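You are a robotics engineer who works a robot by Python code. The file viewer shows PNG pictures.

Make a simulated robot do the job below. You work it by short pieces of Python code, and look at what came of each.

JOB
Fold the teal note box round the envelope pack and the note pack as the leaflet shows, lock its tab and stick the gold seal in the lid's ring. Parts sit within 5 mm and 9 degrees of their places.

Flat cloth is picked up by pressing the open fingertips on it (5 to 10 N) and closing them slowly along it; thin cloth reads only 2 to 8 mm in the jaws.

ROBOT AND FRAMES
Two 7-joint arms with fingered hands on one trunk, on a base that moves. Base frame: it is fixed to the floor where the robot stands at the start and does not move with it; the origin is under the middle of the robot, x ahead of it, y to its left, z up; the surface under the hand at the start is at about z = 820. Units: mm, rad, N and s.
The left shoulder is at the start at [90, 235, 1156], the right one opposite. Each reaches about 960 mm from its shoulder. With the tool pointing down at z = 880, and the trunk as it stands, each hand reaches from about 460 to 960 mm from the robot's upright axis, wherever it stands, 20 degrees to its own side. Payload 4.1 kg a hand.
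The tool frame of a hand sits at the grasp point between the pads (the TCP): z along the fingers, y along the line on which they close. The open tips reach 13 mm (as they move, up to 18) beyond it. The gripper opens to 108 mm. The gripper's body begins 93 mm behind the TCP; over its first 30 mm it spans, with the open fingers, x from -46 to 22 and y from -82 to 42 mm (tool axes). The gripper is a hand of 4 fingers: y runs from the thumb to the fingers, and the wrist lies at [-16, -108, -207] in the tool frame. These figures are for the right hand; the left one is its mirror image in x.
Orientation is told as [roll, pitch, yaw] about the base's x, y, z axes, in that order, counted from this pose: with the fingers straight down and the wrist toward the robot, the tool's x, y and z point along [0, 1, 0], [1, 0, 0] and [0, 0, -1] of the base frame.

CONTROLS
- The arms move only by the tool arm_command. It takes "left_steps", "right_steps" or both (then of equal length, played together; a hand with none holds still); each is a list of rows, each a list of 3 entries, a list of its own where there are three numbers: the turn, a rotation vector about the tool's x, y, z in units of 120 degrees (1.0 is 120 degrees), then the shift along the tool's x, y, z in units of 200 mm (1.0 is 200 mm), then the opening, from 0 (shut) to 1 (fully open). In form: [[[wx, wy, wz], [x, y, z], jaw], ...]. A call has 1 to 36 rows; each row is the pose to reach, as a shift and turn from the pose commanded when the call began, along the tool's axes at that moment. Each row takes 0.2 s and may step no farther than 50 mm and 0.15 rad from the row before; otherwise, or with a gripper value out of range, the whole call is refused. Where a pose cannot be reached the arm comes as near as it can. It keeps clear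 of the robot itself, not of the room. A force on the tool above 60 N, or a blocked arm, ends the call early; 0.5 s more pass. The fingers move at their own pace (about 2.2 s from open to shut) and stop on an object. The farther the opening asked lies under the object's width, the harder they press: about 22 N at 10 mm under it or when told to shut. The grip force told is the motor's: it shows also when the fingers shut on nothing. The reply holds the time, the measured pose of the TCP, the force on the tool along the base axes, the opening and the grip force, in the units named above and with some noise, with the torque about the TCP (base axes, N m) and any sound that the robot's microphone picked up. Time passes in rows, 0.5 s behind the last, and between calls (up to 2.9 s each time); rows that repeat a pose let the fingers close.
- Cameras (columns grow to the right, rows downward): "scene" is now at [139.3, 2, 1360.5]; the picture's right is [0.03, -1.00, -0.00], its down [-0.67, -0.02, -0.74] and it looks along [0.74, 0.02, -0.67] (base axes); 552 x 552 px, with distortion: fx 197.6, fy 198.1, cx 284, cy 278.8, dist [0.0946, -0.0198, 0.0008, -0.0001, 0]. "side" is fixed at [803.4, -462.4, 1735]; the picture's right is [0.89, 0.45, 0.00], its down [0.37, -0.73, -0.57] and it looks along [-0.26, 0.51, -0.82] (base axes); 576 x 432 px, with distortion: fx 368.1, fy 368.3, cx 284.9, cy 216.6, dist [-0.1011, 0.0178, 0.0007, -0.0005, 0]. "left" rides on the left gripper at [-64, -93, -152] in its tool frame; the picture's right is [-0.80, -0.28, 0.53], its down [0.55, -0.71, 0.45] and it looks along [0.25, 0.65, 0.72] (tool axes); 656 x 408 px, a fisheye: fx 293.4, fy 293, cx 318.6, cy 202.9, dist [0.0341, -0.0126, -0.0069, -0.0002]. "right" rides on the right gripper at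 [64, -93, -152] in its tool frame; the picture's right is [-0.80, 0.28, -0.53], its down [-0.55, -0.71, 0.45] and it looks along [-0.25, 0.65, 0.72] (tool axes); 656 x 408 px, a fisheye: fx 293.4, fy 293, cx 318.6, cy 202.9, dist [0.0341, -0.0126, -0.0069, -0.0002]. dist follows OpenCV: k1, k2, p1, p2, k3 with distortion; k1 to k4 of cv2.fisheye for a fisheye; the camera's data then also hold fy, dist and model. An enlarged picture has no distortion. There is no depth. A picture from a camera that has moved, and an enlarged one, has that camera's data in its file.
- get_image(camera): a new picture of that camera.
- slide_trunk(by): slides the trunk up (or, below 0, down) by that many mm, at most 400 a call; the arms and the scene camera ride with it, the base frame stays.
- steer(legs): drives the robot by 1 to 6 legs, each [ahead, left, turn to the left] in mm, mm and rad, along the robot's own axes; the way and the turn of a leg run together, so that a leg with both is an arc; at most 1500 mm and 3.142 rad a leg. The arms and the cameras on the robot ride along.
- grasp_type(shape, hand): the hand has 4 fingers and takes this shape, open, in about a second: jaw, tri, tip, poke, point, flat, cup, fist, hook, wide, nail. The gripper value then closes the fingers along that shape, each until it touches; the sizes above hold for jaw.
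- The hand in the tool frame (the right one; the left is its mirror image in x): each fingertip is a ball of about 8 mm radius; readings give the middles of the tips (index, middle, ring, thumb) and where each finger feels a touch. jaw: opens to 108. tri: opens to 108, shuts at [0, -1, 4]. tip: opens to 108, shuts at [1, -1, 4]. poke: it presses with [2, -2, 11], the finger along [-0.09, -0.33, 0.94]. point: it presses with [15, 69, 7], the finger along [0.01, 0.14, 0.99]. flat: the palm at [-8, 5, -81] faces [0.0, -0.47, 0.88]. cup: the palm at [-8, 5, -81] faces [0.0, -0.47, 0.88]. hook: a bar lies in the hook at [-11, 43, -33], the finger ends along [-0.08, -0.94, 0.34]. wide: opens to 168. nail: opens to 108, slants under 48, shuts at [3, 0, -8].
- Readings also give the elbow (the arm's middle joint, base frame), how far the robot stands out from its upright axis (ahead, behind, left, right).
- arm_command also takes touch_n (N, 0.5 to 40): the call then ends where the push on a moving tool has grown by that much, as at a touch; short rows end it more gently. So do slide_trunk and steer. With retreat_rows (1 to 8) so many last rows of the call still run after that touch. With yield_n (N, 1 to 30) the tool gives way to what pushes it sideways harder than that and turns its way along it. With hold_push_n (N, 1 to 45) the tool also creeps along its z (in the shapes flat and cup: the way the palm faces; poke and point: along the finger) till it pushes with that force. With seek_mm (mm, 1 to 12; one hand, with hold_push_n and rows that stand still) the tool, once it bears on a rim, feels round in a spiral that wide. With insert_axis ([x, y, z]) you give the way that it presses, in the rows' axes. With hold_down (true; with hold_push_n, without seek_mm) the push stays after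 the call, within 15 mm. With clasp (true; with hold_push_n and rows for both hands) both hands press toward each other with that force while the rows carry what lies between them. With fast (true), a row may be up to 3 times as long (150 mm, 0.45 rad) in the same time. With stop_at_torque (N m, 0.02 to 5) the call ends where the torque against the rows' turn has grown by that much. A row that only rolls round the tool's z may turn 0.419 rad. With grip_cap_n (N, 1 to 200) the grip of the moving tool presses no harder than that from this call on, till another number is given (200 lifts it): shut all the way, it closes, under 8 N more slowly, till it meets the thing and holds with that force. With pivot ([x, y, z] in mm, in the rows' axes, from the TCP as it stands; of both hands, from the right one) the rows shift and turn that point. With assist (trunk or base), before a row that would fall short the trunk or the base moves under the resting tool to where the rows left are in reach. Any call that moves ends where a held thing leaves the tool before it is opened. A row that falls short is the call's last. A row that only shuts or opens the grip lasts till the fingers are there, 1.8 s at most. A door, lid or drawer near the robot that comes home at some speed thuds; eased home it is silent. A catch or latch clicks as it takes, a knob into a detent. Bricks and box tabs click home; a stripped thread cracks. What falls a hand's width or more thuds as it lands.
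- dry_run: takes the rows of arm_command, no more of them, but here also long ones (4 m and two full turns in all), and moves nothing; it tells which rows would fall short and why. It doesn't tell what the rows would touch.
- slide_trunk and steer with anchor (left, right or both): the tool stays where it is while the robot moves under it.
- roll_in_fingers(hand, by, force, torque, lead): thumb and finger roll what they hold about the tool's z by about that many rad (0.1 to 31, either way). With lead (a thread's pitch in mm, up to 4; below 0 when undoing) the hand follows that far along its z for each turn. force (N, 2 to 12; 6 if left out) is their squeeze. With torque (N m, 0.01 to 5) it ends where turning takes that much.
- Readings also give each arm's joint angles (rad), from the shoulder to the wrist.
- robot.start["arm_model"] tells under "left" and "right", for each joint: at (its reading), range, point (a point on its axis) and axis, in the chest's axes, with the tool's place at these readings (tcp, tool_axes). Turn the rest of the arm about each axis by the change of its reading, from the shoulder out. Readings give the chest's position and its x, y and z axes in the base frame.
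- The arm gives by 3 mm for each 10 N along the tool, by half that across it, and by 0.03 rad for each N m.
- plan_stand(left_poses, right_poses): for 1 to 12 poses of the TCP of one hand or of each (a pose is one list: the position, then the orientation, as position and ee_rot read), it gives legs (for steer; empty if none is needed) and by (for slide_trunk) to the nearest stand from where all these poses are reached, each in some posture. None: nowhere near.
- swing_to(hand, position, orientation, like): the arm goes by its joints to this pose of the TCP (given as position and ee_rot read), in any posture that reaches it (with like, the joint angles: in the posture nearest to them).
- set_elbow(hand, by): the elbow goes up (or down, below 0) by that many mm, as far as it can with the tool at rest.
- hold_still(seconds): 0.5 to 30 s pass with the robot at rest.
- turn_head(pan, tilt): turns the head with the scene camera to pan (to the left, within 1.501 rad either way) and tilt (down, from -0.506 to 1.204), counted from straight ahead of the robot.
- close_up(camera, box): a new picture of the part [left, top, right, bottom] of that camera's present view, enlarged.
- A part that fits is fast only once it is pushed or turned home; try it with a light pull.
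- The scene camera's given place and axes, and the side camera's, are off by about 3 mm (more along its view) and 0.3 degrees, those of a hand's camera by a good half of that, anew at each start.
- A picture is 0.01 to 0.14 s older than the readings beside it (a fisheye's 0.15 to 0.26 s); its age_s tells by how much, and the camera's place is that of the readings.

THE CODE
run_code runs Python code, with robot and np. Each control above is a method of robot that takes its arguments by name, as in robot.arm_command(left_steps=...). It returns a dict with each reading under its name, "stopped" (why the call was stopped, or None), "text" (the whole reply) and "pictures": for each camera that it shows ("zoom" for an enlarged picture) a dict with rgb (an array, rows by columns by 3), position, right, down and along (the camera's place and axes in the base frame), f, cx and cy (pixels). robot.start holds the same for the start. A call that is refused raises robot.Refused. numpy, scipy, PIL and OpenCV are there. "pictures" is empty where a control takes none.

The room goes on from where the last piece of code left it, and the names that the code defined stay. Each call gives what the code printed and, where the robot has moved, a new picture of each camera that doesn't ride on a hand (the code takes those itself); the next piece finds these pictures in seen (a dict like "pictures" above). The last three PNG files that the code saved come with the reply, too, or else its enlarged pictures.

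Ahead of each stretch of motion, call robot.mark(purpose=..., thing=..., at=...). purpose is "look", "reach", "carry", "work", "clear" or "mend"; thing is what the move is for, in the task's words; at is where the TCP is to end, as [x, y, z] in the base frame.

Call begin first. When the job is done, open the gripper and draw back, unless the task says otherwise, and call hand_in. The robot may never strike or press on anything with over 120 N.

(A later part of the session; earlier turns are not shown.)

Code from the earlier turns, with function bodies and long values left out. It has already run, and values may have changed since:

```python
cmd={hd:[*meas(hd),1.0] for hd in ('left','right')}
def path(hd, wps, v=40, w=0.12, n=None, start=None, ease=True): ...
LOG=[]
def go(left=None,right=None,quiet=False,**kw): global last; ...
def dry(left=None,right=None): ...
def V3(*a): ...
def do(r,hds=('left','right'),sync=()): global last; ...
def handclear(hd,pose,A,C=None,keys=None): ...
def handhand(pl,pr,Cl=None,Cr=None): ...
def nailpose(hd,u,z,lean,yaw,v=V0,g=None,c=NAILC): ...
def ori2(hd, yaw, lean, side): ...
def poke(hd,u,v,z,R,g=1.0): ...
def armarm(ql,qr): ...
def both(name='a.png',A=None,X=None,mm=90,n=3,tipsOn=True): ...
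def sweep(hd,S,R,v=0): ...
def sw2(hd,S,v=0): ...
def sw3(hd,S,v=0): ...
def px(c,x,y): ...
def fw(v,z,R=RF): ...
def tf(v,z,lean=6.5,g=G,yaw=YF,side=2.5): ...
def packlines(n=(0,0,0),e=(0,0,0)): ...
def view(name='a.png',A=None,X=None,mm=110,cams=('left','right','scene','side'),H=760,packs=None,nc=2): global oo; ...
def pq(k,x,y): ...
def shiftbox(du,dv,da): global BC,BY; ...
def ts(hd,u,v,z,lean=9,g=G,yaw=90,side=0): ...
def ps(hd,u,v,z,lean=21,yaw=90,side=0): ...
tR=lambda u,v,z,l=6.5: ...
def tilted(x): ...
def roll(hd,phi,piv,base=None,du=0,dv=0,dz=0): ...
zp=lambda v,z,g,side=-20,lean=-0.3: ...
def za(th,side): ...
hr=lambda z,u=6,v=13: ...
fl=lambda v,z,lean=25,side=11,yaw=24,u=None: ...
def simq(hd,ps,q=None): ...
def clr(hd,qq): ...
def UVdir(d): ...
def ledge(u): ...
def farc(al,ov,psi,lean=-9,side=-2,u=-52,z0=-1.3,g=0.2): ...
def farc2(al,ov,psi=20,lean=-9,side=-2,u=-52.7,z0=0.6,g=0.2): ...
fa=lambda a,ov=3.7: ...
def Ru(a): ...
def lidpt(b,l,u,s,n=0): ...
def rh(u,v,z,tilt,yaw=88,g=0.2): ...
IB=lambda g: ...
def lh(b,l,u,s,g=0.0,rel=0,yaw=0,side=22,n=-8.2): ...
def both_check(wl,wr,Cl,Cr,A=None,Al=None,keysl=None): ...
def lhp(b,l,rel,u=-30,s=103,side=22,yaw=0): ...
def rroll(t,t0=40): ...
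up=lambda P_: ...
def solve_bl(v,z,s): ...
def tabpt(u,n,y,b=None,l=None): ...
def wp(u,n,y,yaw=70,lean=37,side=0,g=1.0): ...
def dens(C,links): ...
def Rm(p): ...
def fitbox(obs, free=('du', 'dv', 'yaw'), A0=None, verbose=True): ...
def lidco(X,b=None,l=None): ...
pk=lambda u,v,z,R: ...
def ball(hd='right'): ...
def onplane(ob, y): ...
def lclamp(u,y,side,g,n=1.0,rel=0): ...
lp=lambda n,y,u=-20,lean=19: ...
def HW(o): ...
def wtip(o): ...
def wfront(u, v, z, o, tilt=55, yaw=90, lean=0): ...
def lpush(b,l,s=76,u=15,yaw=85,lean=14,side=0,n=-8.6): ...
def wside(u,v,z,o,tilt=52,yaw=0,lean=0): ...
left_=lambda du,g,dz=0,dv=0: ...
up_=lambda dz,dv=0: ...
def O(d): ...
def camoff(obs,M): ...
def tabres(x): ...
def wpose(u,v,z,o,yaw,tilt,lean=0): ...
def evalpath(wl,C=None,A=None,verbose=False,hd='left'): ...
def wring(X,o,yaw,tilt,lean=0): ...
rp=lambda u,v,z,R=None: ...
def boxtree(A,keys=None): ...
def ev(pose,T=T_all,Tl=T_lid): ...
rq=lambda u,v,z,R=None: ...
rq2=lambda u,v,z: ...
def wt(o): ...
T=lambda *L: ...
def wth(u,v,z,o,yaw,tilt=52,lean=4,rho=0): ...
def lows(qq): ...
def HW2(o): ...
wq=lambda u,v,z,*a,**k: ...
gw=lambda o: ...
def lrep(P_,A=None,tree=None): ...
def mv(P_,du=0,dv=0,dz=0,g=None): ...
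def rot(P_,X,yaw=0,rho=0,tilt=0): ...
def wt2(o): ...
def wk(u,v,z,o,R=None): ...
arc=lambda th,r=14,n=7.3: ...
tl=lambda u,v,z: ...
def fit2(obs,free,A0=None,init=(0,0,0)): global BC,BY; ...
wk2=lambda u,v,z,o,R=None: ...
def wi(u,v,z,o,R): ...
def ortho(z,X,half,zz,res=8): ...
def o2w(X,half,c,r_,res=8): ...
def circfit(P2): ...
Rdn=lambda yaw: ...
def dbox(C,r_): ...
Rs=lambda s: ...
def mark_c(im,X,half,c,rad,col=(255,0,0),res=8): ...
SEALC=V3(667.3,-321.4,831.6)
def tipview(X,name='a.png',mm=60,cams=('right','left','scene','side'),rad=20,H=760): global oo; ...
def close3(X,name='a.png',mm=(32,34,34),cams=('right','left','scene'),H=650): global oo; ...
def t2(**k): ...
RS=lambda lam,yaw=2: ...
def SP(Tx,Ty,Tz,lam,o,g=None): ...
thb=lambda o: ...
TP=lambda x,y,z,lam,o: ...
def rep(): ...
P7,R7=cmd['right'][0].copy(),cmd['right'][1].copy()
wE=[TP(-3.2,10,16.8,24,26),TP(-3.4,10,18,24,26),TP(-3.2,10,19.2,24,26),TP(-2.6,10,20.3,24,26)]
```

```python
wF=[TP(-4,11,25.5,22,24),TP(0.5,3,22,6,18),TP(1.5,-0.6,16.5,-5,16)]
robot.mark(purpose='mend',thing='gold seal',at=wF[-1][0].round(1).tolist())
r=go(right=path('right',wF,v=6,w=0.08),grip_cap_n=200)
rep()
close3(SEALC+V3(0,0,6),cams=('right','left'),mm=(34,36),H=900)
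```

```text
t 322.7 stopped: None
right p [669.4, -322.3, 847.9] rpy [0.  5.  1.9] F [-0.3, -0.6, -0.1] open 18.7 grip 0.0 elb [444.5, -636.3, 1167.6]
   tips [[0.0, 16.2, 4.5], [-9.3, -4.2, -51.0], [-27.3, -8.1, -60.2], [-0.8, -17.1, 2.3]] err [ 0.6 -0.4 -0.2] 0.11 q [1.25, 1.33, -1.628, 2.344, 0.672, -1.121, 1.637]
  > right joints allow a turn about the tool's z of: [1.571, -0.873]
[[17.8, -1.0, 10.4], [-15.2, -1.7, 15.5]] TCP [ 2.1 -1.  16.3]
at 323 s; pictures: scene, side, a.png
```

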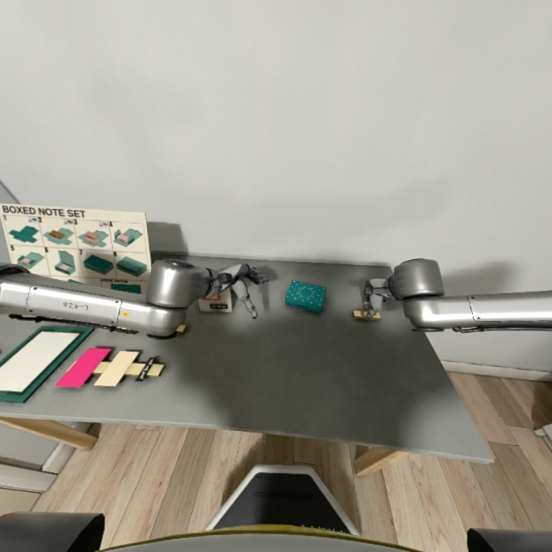

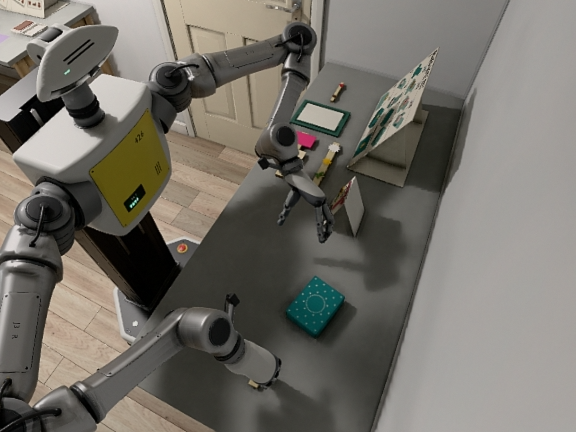

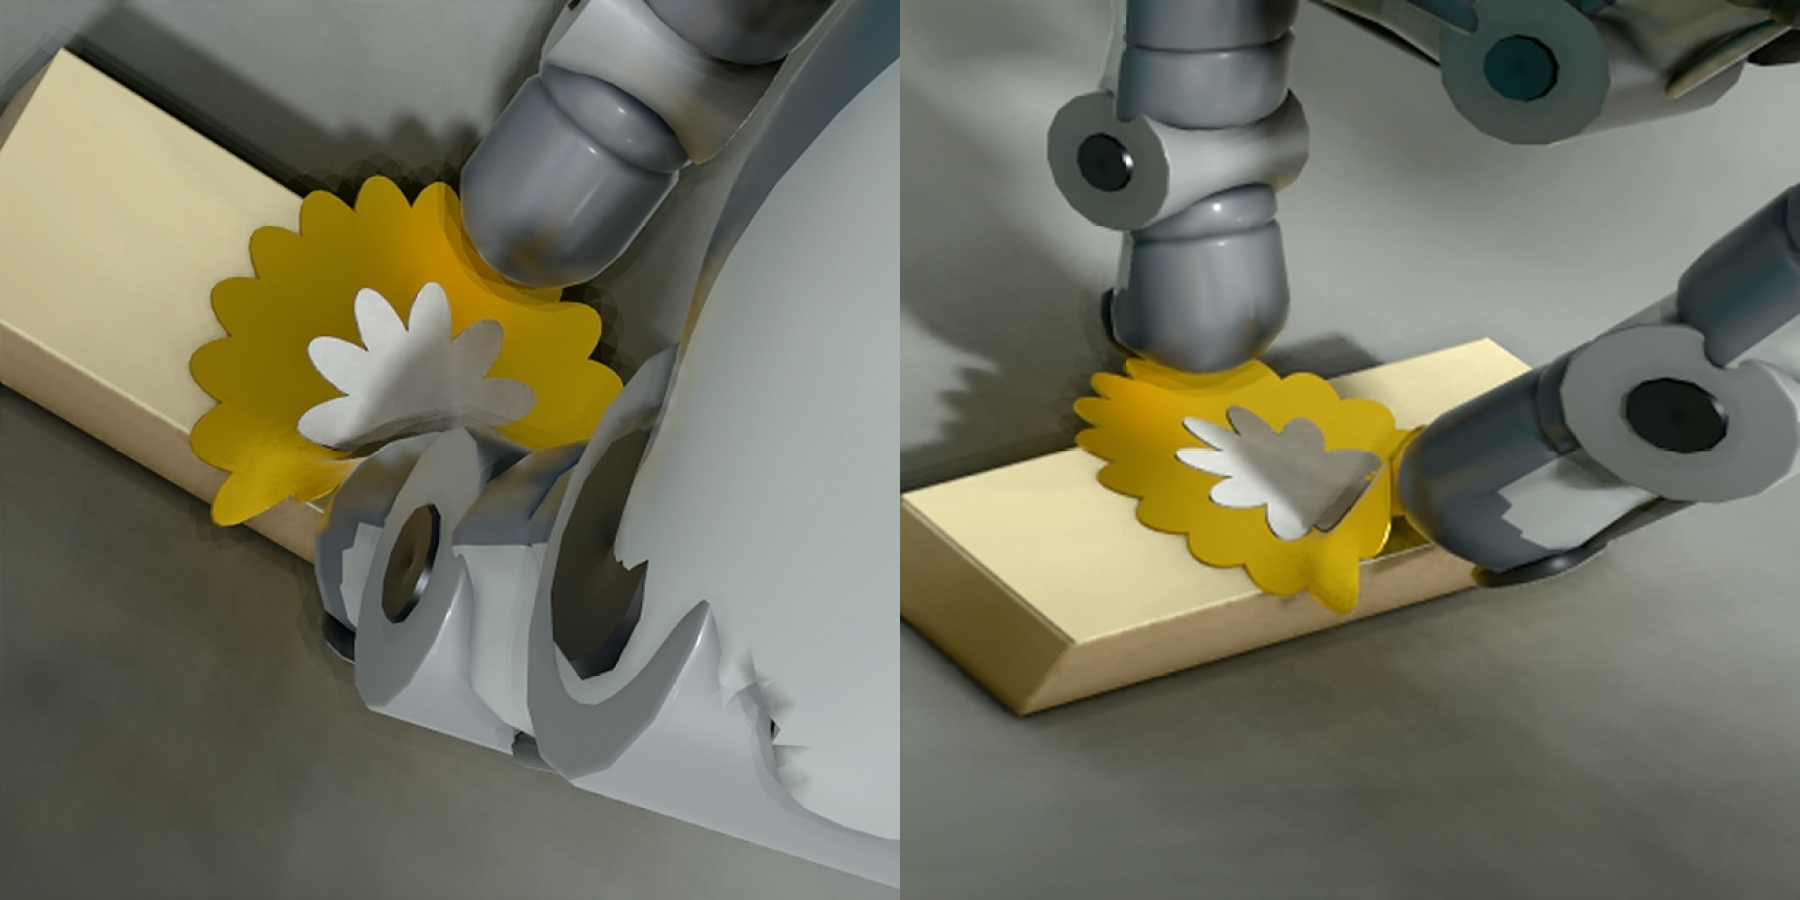

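```python
P7,R7,g7=cmd['right']
robot.mark(purpose='work',thing='gold seal',at=(P7+V3(0,0,-8)).round(1).tolist())
r=go(right=[(P7+V3(-0.5*k/9,0,-k),R7,g7) for k in range(1,10)],touch_n=11)
rep()
close3(SEALC+V3(0,0,6),cams=('right','left'),mm=(34,36),H=900)
```

```text
t 325.2 stopped: stopped in row 9 (right hand): the force on the tool changed by as much as was asked; the commanded pose now lies on the row's line, as far along as the tool got
right p [670.7, -321.5, 845.3] rpy [0.1 4.5 1.9] F [0.4, 0.0, 4.6] open 11.8 grip 0.9 elb [439.6, -636.2, 1165.7]
   tips [[1.0, 9.6, 3.0], [-9.2, -3.3, -52.9], [-26.7, -7.7, -62.8], [0.5, -12.1, 3.8]] err [0. 0. 0.] 0.0 q [1.237, 1.328, -1.625, 2.339, 0.656, -1.119, 1.641]
  > right_touch: [[3.9, 10.9, 12.1], -, -, [-0.5, -4.6, 7.2]]
  > right joints allow a turn about the tool's z of: [1.571, -0.873]
  > stopped in row 9 (right hand): the force on the tool changed by as much as was asked; the commanded pose now lies on the row's line, as far along as the tool got
[[12.7, 0.8, 10.0], [-9.0, 0.3, 10.9]] TCP [ 3.4 -0.2 13.7]
at 325 s; pictures: scene, side, a.png
```

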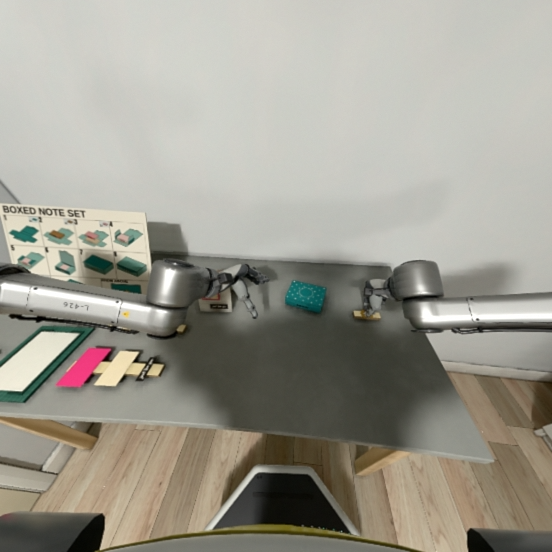

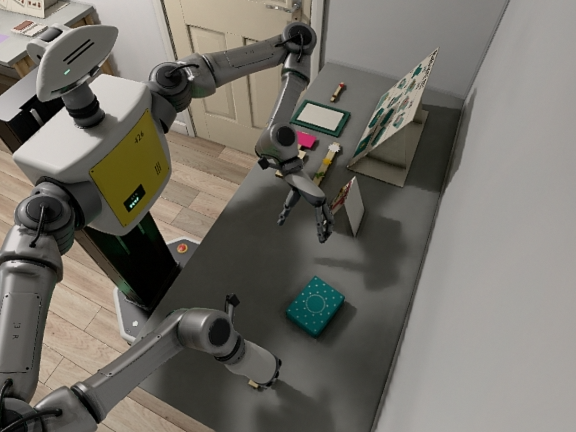

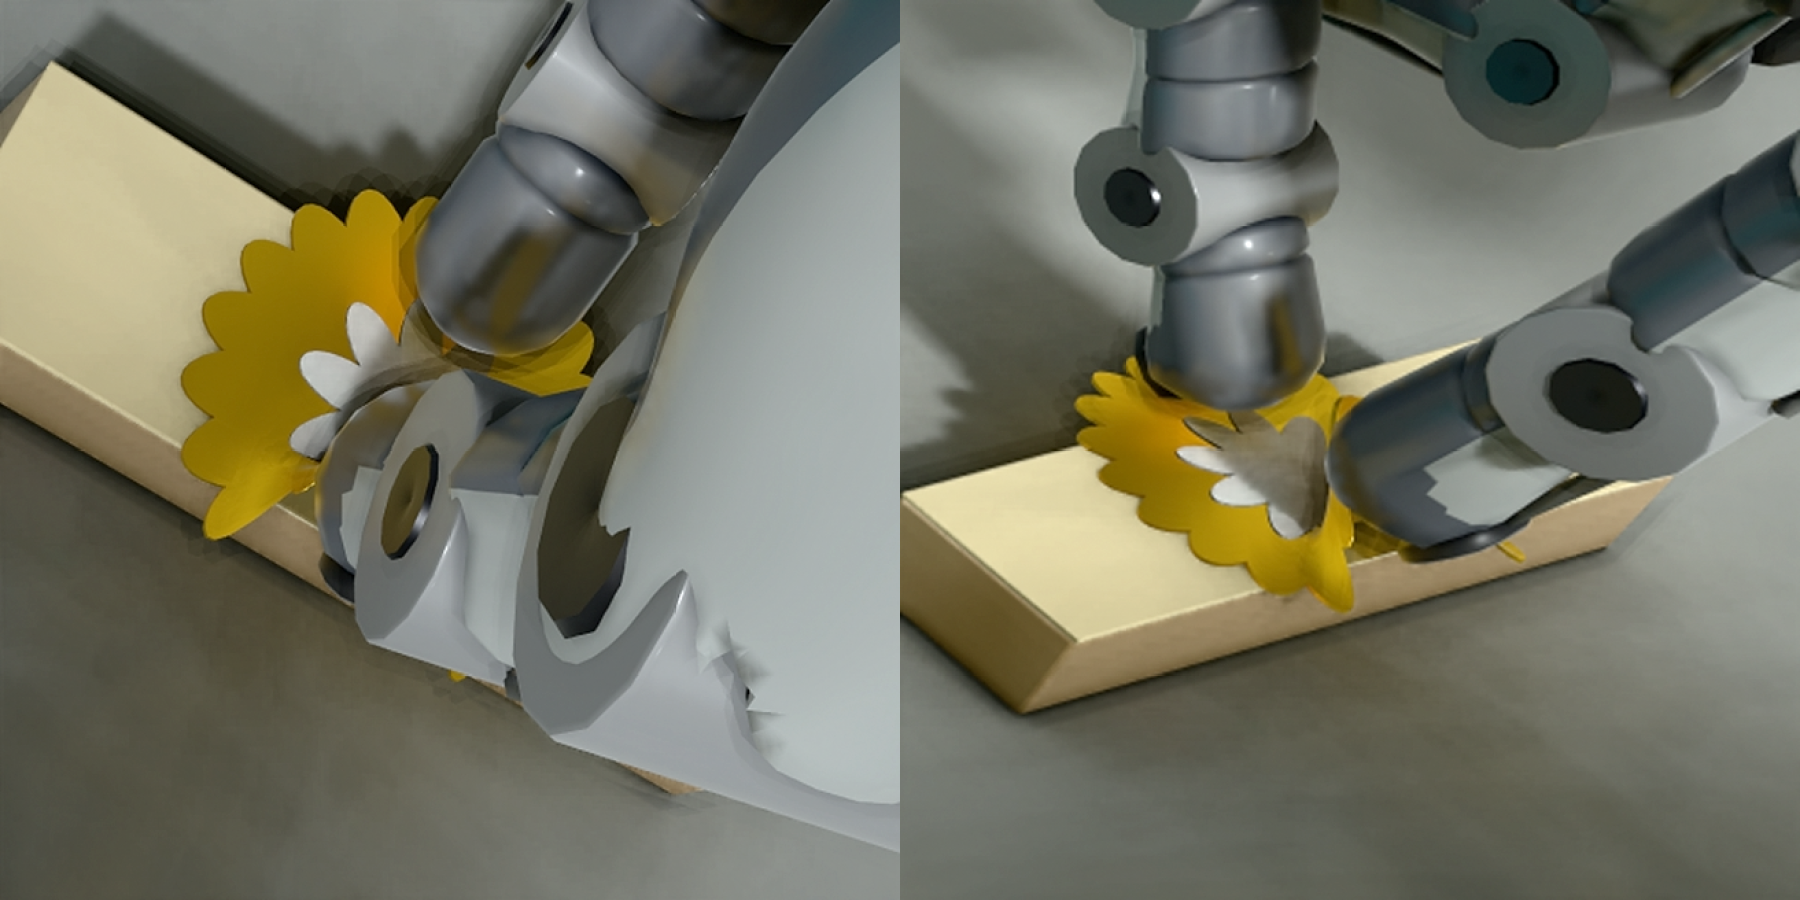

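```python
k_=0
for r_ in LOG:
    for hd in ('left','right'):
        if r_.get(hd+'_shape')=='nail':
            t=[l for l in r_['text'].split('\n') if l.startswith(hd+'_touch')]
            key=(hd,r_[hd+'_opening'],tuple(t))
            if key!=k_ and (hd=='right' or t): print(r_['time_s'],hd,r_[hd+'_opening'],r_[hd+'_grip_force'],r_[hd+'_fingertips'][0],r_[hd+'_fingertips'][3],r_[hd+'_ft_force'],t)
            k_=key
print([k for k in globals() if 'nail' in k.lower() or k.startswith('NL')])
```

```text
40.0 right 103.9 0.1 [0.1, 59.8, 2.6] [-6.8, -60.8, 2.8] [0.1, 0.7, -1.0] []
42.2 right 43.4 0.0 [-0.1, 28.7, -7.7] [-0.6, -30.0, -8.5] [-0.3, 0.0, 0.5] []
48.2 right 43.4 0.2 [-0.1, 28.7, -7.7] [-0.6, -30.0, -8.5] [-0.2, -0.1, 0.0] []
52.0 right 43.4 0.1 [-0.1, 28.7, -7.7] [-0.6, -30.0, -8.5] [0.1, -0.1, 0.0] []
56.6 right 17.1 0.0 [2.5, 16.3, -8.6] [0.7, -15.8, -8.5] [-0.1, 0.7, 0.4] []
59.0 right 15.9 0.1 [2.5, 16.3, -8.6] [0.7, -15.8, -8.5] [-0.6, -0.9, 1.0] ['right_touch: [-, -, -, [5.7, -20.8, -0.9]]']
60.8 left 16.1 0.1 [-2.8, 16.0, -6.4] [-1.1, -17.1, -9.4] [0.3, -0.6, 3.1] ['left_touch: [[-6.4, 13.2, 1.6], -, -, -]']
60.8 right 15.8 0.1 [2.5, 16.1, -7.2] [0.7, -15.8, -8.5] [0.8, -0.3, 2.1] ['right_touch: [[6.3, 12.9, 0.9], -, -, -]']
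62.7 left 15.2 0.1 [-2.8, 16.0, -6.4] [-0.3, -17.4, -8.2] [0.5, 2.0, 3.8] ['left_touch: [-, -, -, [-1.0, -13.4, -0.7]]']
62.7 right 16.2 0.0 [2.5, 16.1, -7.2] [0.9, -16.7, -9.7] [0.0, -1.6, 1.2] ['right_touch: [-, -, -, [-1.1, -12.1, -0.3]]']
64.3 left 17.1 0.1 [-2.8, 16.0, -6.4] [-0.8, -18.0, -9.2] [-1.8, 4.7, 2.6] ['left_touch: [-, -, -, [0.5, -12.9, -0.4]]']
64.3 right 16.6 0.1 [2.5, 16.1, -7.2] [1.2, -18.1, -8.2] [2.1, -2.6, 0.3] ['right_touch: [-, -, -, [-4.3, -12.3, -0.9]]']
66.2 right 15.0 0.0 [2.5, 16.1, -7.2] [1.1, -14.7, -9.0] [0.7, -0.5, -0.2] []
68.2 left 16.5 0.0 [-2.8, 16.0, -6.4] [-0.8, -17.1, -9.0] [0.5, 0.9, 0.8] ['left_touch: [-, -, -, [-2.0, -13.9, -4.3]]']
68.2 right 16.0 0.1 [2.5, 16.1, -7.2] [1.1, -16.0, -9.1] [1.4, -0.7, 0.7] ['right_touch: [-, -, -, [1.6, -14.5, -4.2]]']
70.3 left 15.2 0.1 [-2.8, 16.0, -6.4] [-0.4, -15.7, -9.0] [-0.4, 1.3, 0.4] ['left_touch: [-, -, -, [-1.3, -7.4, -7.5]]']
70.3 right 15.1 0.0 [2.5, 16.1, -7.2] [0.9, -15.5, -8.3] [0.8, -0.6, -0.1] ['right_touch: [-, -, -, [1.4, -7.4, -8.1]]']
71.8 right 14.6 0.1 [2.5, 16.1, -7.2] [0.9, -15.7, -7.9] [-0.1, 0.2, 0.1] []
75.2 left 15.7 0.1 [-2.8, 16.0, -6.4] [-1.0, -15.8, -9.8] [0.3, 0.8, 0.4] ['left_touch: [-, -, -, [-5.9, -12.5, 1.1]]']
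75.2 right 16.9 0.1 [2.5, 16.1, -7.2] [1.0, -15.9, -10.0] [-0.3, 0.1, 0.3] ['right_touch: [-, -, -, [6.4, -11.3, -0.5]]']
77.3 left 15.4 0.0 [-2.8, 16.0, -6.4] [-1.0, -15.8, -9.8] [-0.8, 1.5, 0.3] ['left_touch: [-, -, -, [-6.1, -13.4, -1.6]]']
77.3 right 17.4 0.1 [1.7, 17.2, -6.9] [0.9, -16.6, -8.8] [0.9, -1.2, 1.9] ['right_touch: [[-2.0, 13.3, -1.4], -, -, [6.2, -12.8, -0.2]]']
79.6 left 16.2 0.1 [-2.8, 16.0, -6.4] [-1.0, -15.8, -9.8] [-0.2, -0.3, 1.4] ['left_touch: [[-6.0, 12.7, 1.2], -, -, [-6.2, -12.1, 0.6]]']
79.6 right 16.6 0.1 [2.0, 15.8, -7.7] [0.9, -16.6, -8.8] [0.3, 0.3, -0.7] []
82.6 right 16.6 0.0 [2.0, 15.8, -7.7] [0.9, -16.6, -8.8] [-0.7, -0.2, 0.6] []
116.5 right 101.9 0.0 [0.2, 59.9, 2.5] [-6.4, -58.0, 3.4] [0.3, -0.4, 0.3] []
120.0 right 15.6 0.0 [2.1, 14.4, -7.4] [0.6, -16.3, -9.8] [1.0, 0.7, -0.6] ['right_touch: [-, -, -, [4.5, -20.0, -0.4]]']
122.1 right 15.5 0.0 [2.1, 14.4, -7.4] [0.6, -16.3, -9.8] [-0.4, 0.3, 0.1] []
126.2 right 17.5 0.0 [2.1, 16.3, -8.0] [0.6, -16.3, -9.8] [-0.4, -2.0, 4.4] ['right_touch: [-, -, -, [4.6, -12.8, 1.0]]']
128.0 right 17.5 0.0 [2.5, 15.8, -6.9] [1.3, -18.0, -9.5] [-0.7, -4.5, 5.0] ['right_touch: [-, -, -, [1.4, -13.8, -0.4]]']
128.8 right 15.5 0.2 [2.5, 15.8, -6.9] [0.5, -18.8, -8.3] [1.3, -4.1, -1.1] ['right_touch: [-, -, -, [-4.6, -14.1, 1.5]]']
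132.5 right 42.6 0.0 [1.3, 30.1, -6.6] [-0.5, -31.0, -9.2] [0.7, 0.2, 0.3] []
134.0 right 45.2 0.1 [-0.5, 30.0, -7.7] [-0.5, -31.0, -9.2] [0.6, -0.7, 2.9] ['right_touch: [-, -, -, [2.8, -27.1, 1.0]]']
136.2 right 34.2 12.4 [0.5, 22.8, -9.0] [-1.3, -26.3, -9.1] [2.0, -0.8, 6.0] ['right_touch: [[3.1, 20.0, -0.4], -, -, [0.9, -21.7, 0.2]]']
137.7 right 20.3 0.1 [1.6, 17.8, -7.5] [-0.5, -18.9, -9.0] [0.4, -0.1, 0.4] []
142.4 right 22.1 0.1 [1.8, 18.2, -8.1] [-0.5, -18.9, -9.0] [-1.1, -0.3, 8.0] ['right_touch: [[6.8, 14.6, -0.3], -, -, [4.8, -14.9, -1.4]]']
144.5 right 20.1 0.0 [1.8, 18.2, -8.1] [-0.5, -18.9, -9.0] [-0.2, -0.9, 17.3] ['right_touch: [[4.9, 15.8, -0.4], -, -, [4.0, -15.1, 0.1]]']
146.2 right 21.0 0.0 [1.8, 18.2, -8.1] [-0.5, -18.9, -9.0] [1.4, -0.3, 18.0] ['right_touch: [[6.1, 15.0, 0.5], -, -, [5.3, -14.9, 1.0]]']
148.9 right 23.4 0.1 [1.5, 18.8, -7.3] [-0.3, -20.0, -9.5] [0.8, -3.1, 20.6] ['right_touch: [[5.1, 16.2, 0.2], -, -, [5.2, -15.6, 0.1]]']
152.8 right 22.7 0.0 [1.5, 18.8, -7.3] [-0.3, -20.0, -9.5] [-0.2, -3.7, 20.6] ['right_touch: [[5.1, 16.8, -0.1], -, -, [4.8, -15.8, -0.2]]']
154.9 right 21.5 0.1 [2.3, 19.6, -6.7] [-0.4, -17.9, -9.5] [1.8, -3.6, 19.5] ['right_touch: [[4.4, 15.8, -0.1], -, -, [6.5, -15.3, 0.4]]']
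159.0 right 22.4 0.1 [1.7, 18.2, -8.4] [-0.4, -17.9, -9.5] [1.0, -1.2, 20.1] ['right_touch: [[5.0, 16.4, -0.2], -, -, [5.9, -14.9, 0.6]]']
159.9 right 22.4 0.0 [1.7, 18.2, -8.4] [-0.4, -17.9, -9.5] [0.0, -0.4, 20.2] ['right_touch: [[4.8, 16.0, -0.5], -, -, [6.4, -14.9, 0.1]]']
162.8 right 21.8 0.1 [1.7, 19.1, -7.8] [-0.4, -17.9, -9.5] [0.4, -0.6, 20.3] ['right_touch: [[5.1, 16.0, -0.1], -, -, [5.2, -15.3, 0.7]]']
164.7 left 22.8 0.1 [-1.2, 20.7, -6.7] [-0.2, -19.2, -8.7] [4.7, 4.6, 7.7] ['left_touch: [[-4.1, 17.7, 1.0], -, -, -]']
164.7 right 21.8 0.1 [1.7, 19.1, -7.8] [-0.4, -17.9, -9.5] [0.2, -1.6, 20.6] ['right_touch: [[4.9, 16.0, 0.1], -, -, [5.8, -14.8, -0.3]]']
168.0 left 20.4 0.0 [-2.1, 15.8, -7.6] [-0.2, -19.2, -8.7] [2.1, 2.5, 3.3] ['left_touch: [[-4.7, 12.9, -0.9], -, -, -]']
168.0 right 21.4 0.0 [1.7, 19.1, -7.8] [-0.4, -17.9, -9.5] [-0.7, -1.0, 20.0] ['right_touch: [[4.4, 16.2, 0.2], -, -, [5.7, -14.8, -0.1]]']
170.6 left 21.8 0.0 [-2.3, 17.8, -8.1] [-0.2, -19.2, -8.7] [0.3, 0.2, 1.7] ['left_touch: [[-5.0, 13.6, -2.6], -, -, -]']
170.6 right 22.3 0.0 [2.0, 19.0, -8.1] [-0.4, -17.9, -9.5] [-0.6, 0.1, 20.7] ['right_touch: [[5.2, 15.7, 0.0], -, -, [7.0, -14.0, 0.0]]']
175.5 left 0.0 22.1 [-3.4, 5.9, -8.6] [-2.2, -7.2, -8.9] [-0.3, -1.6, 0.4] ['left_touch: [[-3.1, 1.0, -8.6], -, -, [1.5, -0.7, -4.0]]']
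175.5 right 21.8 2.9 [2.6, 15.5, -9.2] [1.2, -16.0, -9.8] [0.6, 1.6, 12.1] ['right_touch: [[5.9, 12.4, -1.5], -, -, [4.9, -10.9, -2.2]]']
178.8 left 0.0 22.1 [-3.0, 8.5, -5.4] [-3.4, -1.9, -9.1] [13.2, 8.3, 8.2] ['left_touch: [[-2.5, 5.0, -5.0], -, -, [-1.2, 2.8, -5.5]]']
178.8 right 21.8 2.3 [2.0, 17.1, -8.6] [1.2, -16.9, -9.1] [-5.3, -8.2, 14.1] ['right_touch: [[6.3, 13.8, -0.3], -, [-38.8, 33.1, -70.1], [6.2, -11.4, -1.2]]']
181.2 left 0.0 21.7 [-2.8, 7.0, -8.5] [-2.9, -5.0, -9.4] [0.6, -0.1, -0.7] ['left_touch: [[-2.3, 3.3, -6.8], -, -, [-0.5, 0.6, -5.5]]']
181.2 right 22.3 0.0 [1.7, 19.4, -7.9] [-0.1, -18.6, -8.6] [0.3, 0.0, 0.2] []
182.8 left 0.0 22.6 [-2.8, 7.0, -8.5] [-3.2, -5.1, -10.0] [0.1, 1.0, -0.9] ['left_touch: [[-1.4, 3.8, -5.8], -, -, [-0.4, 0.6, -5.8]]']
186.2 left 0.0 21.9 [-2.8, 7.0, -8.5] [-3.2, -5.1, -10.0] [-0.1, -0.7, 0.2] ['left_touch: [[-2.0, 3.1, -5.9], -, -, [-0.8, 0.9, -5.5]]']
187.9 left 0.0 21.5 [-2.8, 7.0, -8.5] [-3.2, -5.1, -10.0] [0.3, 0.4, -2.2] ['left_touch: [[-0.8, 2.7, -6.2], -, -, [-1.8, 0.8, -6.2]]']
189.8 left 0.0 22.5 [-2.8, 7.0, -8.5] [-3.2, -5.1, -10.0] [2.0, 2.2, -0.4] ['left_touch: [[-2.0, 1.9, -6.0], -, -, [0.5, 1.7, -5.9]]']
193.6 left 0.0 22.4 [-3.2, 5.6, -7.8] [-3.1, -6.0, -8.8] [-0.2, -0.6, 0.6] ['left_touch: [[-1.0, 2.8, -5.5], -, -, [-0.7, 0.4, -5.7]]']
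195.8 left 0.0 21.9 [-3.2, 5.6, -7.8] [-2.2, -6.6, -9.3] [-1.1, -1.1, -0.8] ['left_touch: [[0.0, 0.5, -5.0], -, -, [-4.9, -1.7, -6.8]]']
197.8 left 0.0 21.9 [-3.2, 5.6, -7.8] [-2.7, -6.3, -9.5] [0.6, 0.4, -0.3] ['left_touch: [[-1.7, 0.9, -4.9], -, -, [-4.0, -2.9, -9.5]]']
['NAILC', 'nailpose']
at 325 s; pictures: none, as the robot has not moved
```

```python
robot.mark(purpose='mend',thing='gold seal',at=(SEALC+V3(0,-3,5)).round(1).tolist())
r=go(right=path('right',[TP(2,-1,22,-2,24)],v=4),quiet=True); print(r['stopped'])
r=do(robot.grasp_type(shape='nail',hand='right'),hds=('right',)); cmd['right'][2]=1.0
p0_=path('right',[TP(0.3,-2.8,17,0,44)],n=7,ease=False)
r=go(right=p0_+path('right',[TP(0,-3,9,0,27),TP(0,-3,4.5,0,26)],n=5,start=list(p0_[-1]),ease=False))
rep()
close3(SEALC+V3(0,0,4),cams=('right','left'),mm=(34,36),H=900)
```

```text
None
t 327.3 stopped: None
right p [669.1, -322.6, 852.1] rpy [-0.1  2.5  2. ] F [-0.7, -0.3, -0.1] open 107.4 grip 0.1 elb [436.6, -641.3, 1167.5]
   tips [[-0.3, 60.7, 2.1], [-8.4, -4.4, -51.8], [-25.9, -6.9, -60.2], [-7.7, -59.4, 2.1]] err [-0.2 -0.3 -1.5] 0.52 q [1.227, 1.344, -1.618, 2.365, 0.609, -1.133, 1.66]
t 330.8 stopped: None
right p [667.5, -324.4, 835.3] rpy [-0.2  0.5  2. ] F [-0.4, -0.4, 0.0] open 25.5 grip 0.0 elb [435.0, -645.1, 1154.0]
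   tips [[1.7, 20.5, -6.5], [-8.4, -4.4, -51.8], [-25.9, -6.9, -60.2], [-0.5, -21.7, -8.6]] err [ 0.1 -0.  -0.8] 0.56 q [1.166, 1.33, -1.625, 2.358, 0.499, -1.134, 1.696]
  > right joints allow a turn about the tool's z of: [1.396, -0.873]
[[20.7, -1.3, 10.0], [-21.5, -3.5, 12.5]] TCP [ 0.1 -3.   3.7]
at 331 s; pictures: scene, side, a.png
```

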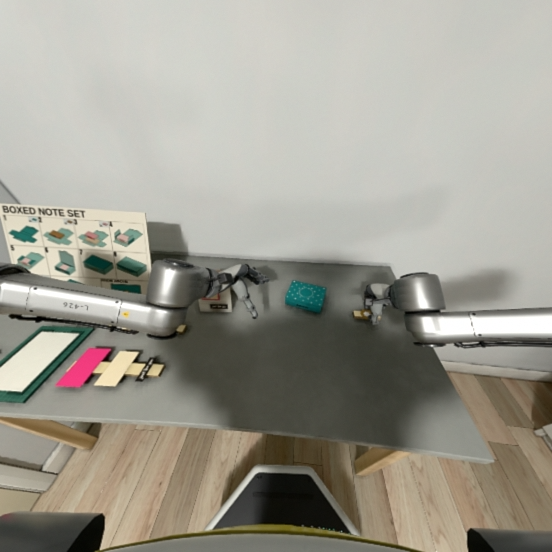

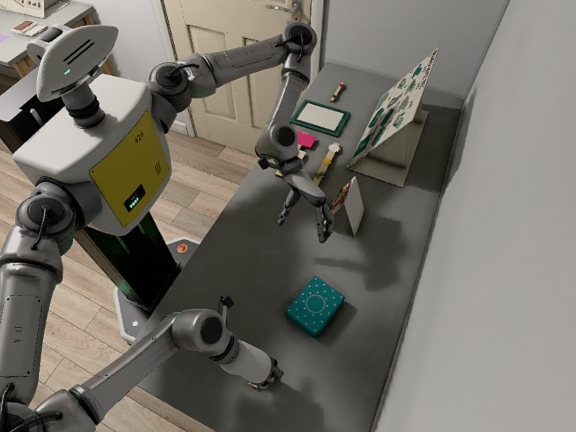

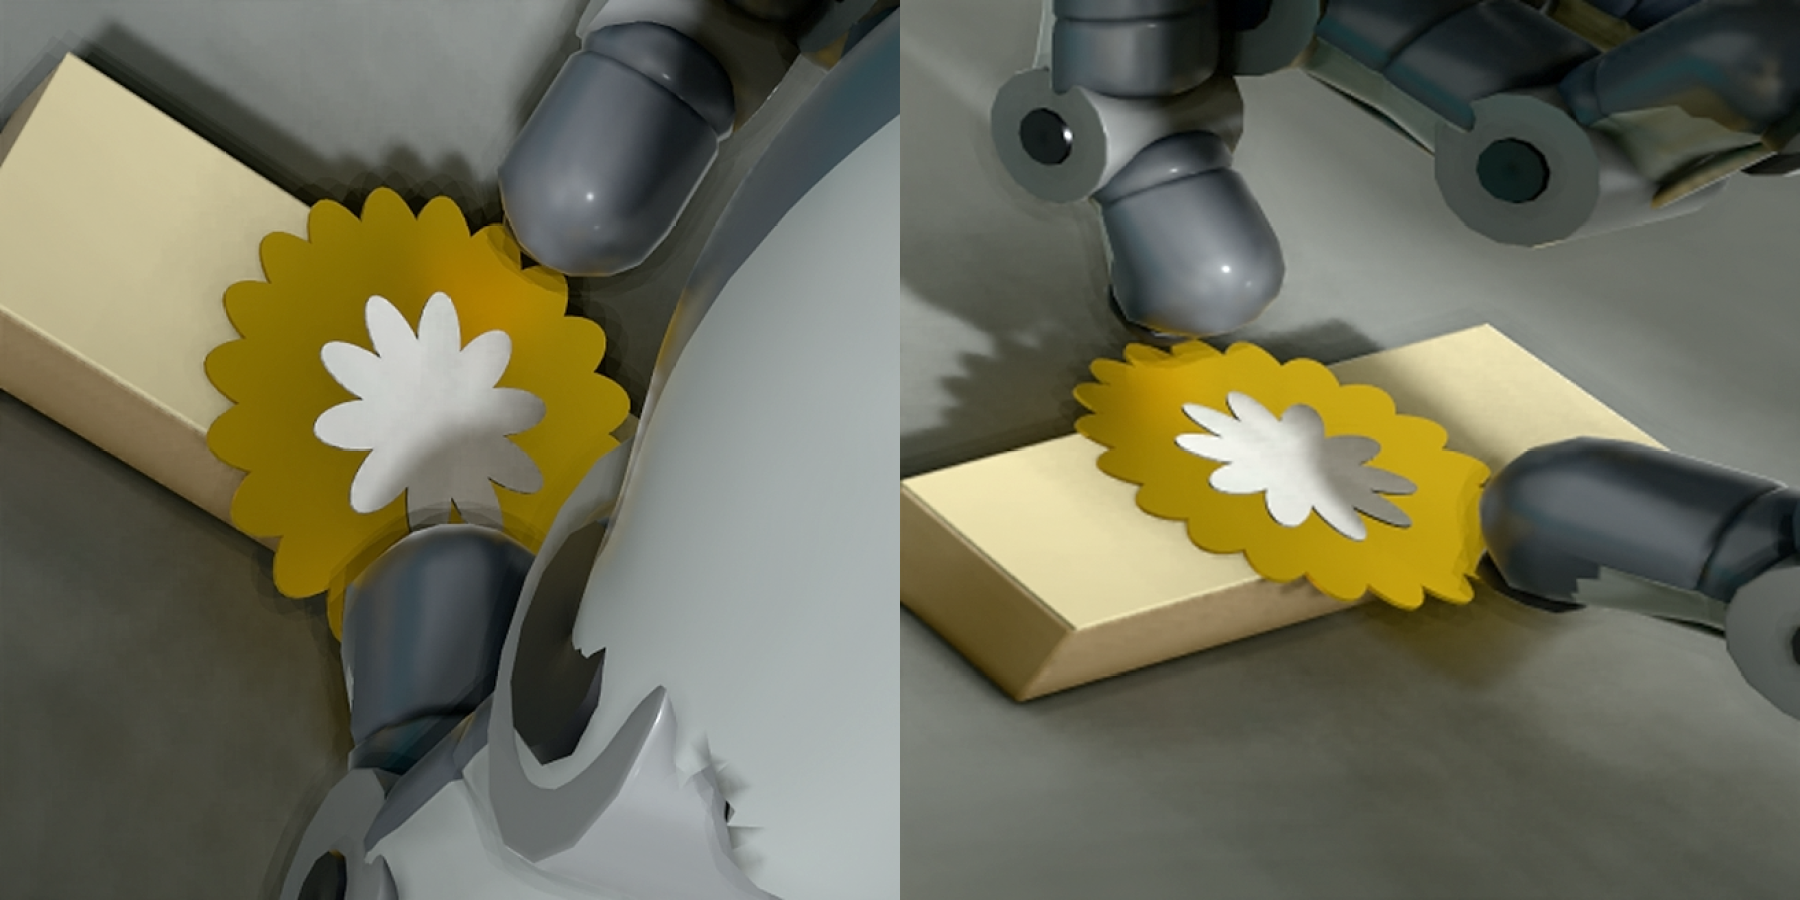

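```python
P7,R7,g7=cmd['right']
robot.mark(purpose='work',thing='gold seal',at=(P7+V3(0,0,-10)).round(1).tolist())
r=go(right=[(P7+V3(0,0,-dz),R7,g7) for dz in (1.5,3,4.2,5.4,6.6,7.8,9,10,11)],touch_n=22)
rep()
close3(SEALC+V3(0,0,4),cams=('right','left'),mm=(34,36),H=900)
```

```text
t 333.0 stopped: None
right p [668.3, -324.6, 831.5] rpy [ 0.  -0.1  2. ] F [1.3, -1.5, 17.3] open 27.4 grip 0.0 elb [435.3, -643.0, 1145.9]
   tips [[2.1, 20.4, -7.5], [-8.4, -4.4, -51.8], [-25.9, -6.9, -60.2], [-0.5, -21.7, -8.6]] err [ 0.9 -0.2  6.4] 0.11 q [1.148, 1.326, -1.621, 2.349, 0.473, -1.129, 1.703]
  > right_touch: [[4.6, 17.5, 0.0], -, -, [4.9, -17.6, 0.3]]
  > right joints allow a turn about the tool's z of: [1.396, -1.047]
[[21.3, -1.1, 7.4], [-20.8, -3.7, 8.5]] TCP [ 0.9 -3.2 -0.1]
at 333 s; pictures: scene, side, a.png
```

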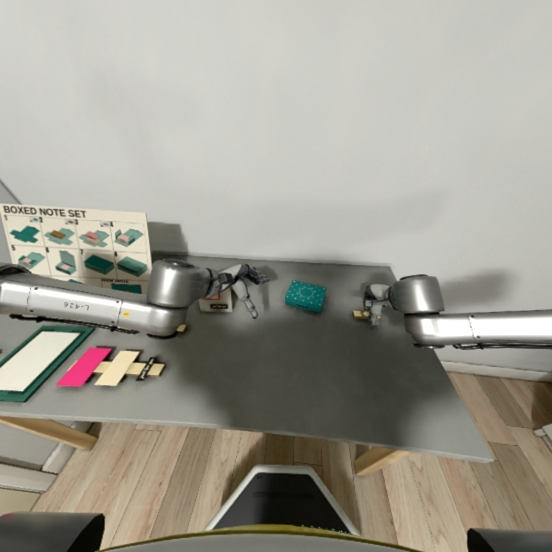

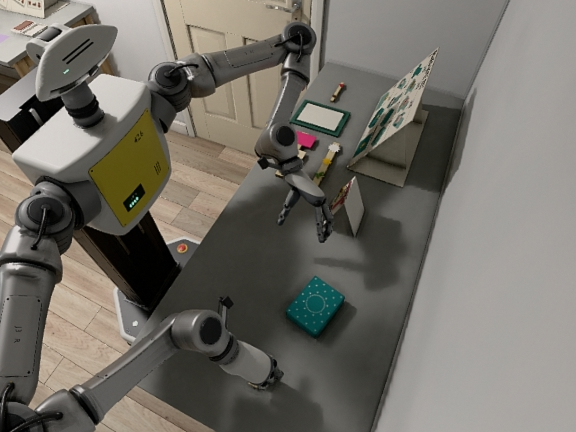

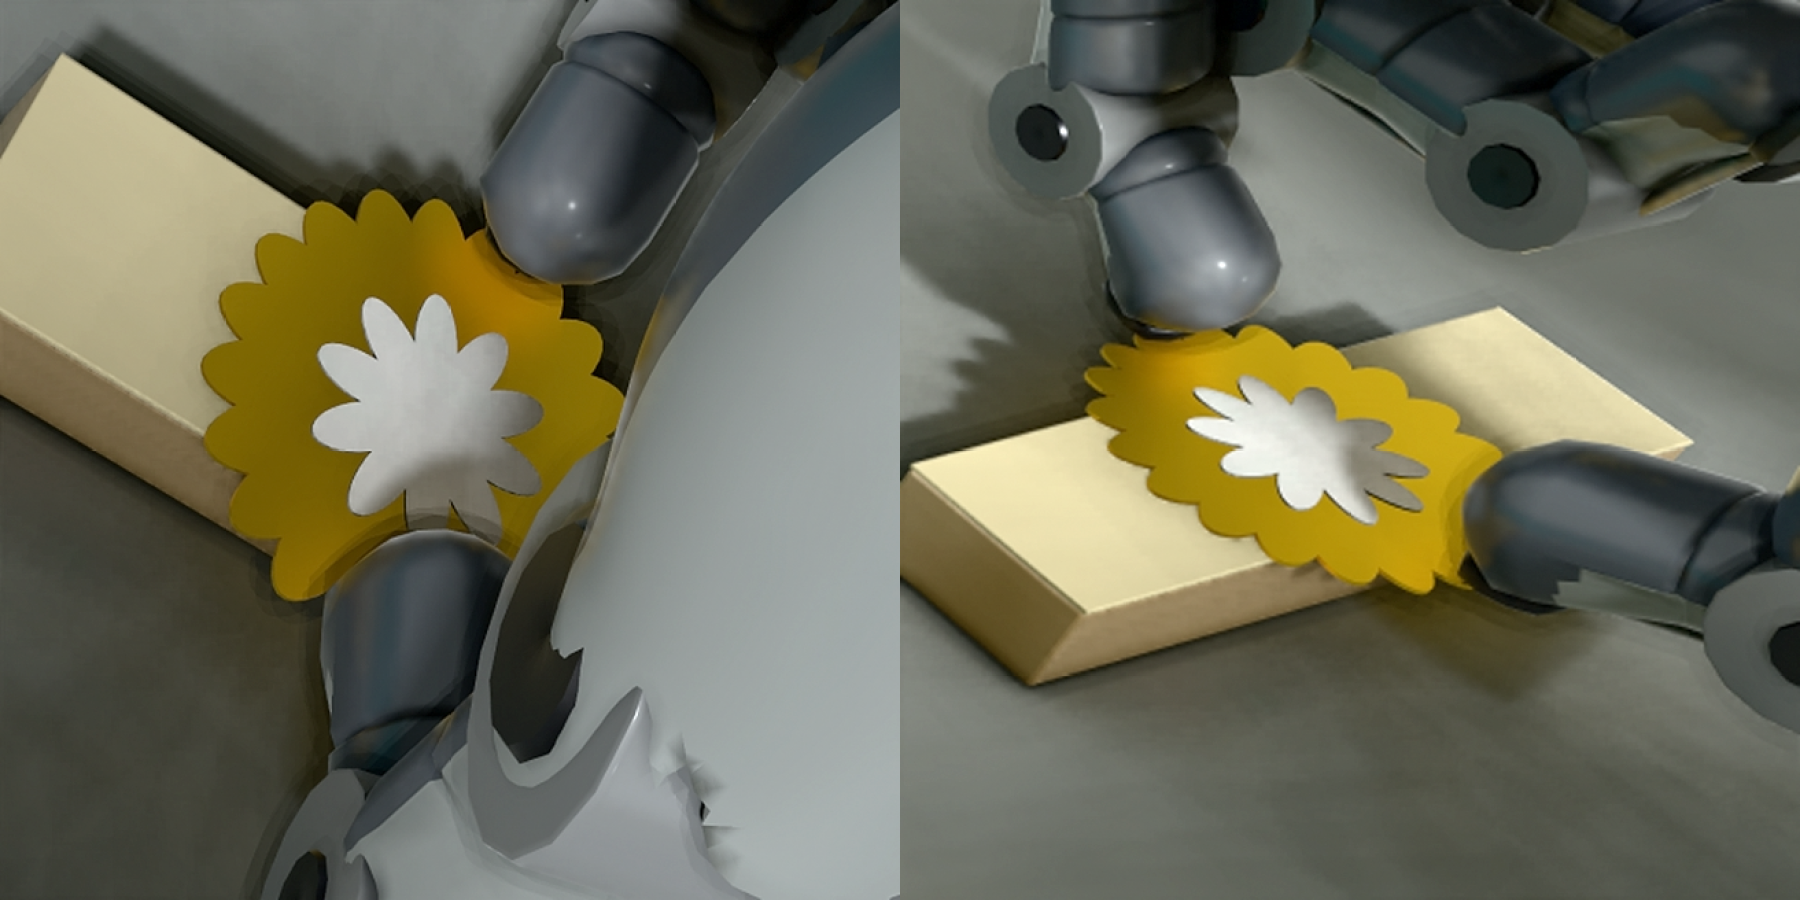

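```python
P7,R7,g7=cmd['right']
robot.mark(purpose='work',thing='gold seal',at=(P7+V3(0,0,-4.5)).round(1).tolist())
r=go(right=[(P7+V3(0,0,-dz),R7,g7) for dz in (1.5,3,4.5)])
rep()
close3(SEALC+V3(0,0,4),cams=('right','left'),mm=(34,36),H=900)
```

```text
t 333.9 stopped: None
right p [668.6, -324.6, 831.4] rpy [ 0.1 -0.6  1.9] F [-0.9, -3.9, 26.7] open 27.1 grip 0.0 elb [436.5, -645.0, 1145.8]
   tips [[2.1, 20.4, -7.5], [-8.4, -4.4, -51.8], [-25.9, -6.9, -60.2], [-0.5, -21.7, -8.6]] err [ 1.2 -0.2 10.8] 0.59 q [1.143, 1.325, -1.618, 2.346, 0.464, -1.126, 1.707]
  > right_touch: [[4.8, 17.2, 0.2], -, -, [5.2, -18.3, 0.1]]
  > right joints allow a turn about the tool's z of: [1.396, -1.047]
[[21.5, -1.2, 7.5], [-20.6, -3.7, 8.2]] TCP [ 1.2 -3.2 -0.2]
at 334 s; pictures: scene, side, a.png
```

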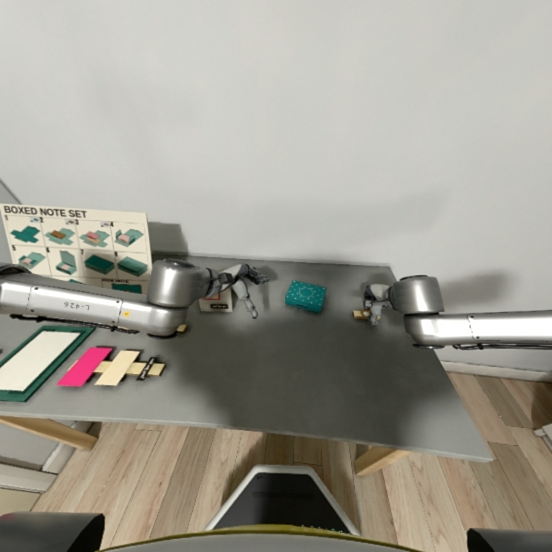

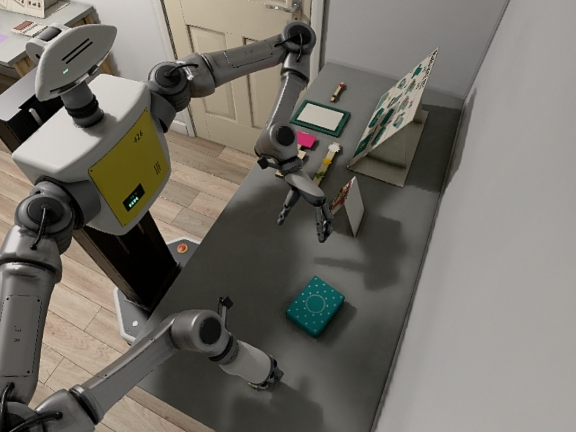

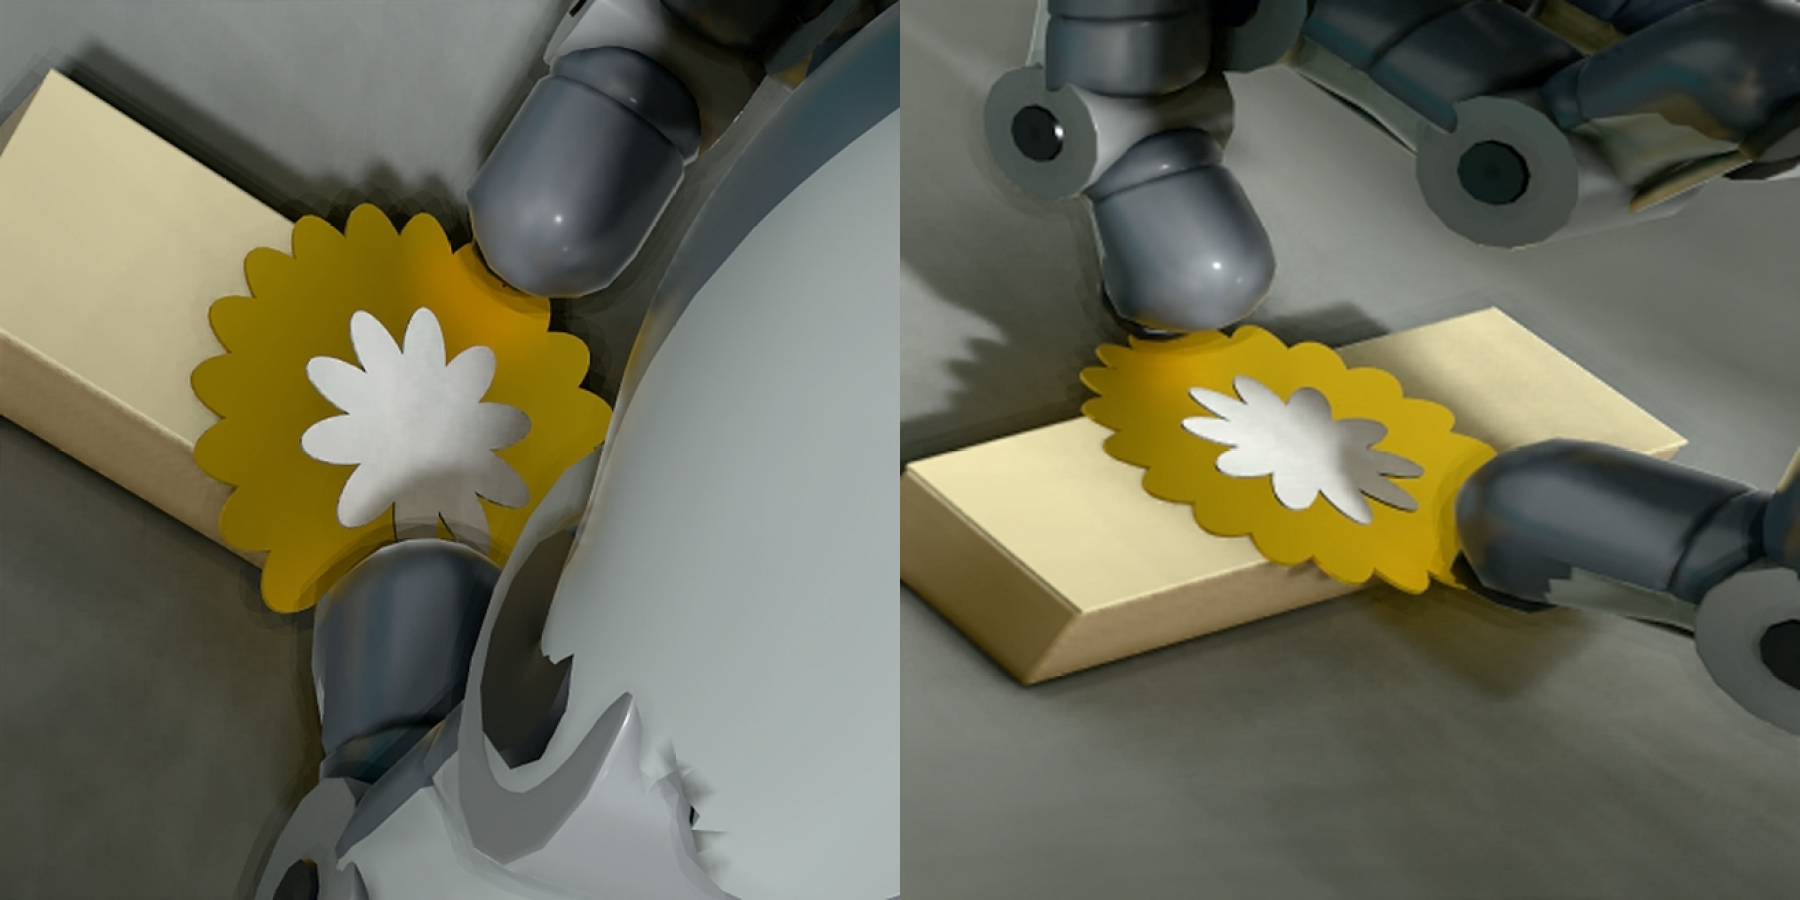

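```python
wG=[TP(0,-3,2.5,0,27),TP(-0.5,1,7,-7,36),TP(-1,6.8,4,-15,44),TP(-1,7.5,-1.6,-15,44)]
robot.mark(purpose='mend',thing='gold seal',at=wG[-1][0].round(1).tolist())
pp=path('right',wG,v=5,w=0.07); dry(right=pp)
r=go(right=pp)
rep()
close3(SEALC+V3(4,3,4),cams=('right','left'),mm=(38,40),H=900)
```

```text
every row is in reach
right fingertips at the last pose, as now bent (base frame): [[686.0, -311.0, 831.0], [675.0, -323.0, 879.0], [675.0, -341.0, 889.0], [646.0, -315.0, 844.0]]
t 336.2 stopped: None
right p [665.5, -313.1, 828.5] rpy [-0.2 15.5  2. ] F [-0.1, -0.4, -1.2] open 42.3 grip 0.1 elb [460.1, -616.0, 1172.4]
   tips [[0.4, 28.7, -7.2], [-8.4, -4.4, -51.8], [-25.9, -6.9, -60.2], [-0.4, -30.6, -8.5]] err [-0.5  0.8 -1.5] 0.58 q [1.309, 1.269, -1.63, 2.257, 0.951, -1.112, 1.511]
  > right joints allow a turn about the tool's z of: [1.745, -4.014]
[[28.1, 8.8, -3.8], [-28.7, 8.0, 13.3]] TCP [-1.5  8.4 -3.1]
at 336 s; pictures: scene, side, a.png
```

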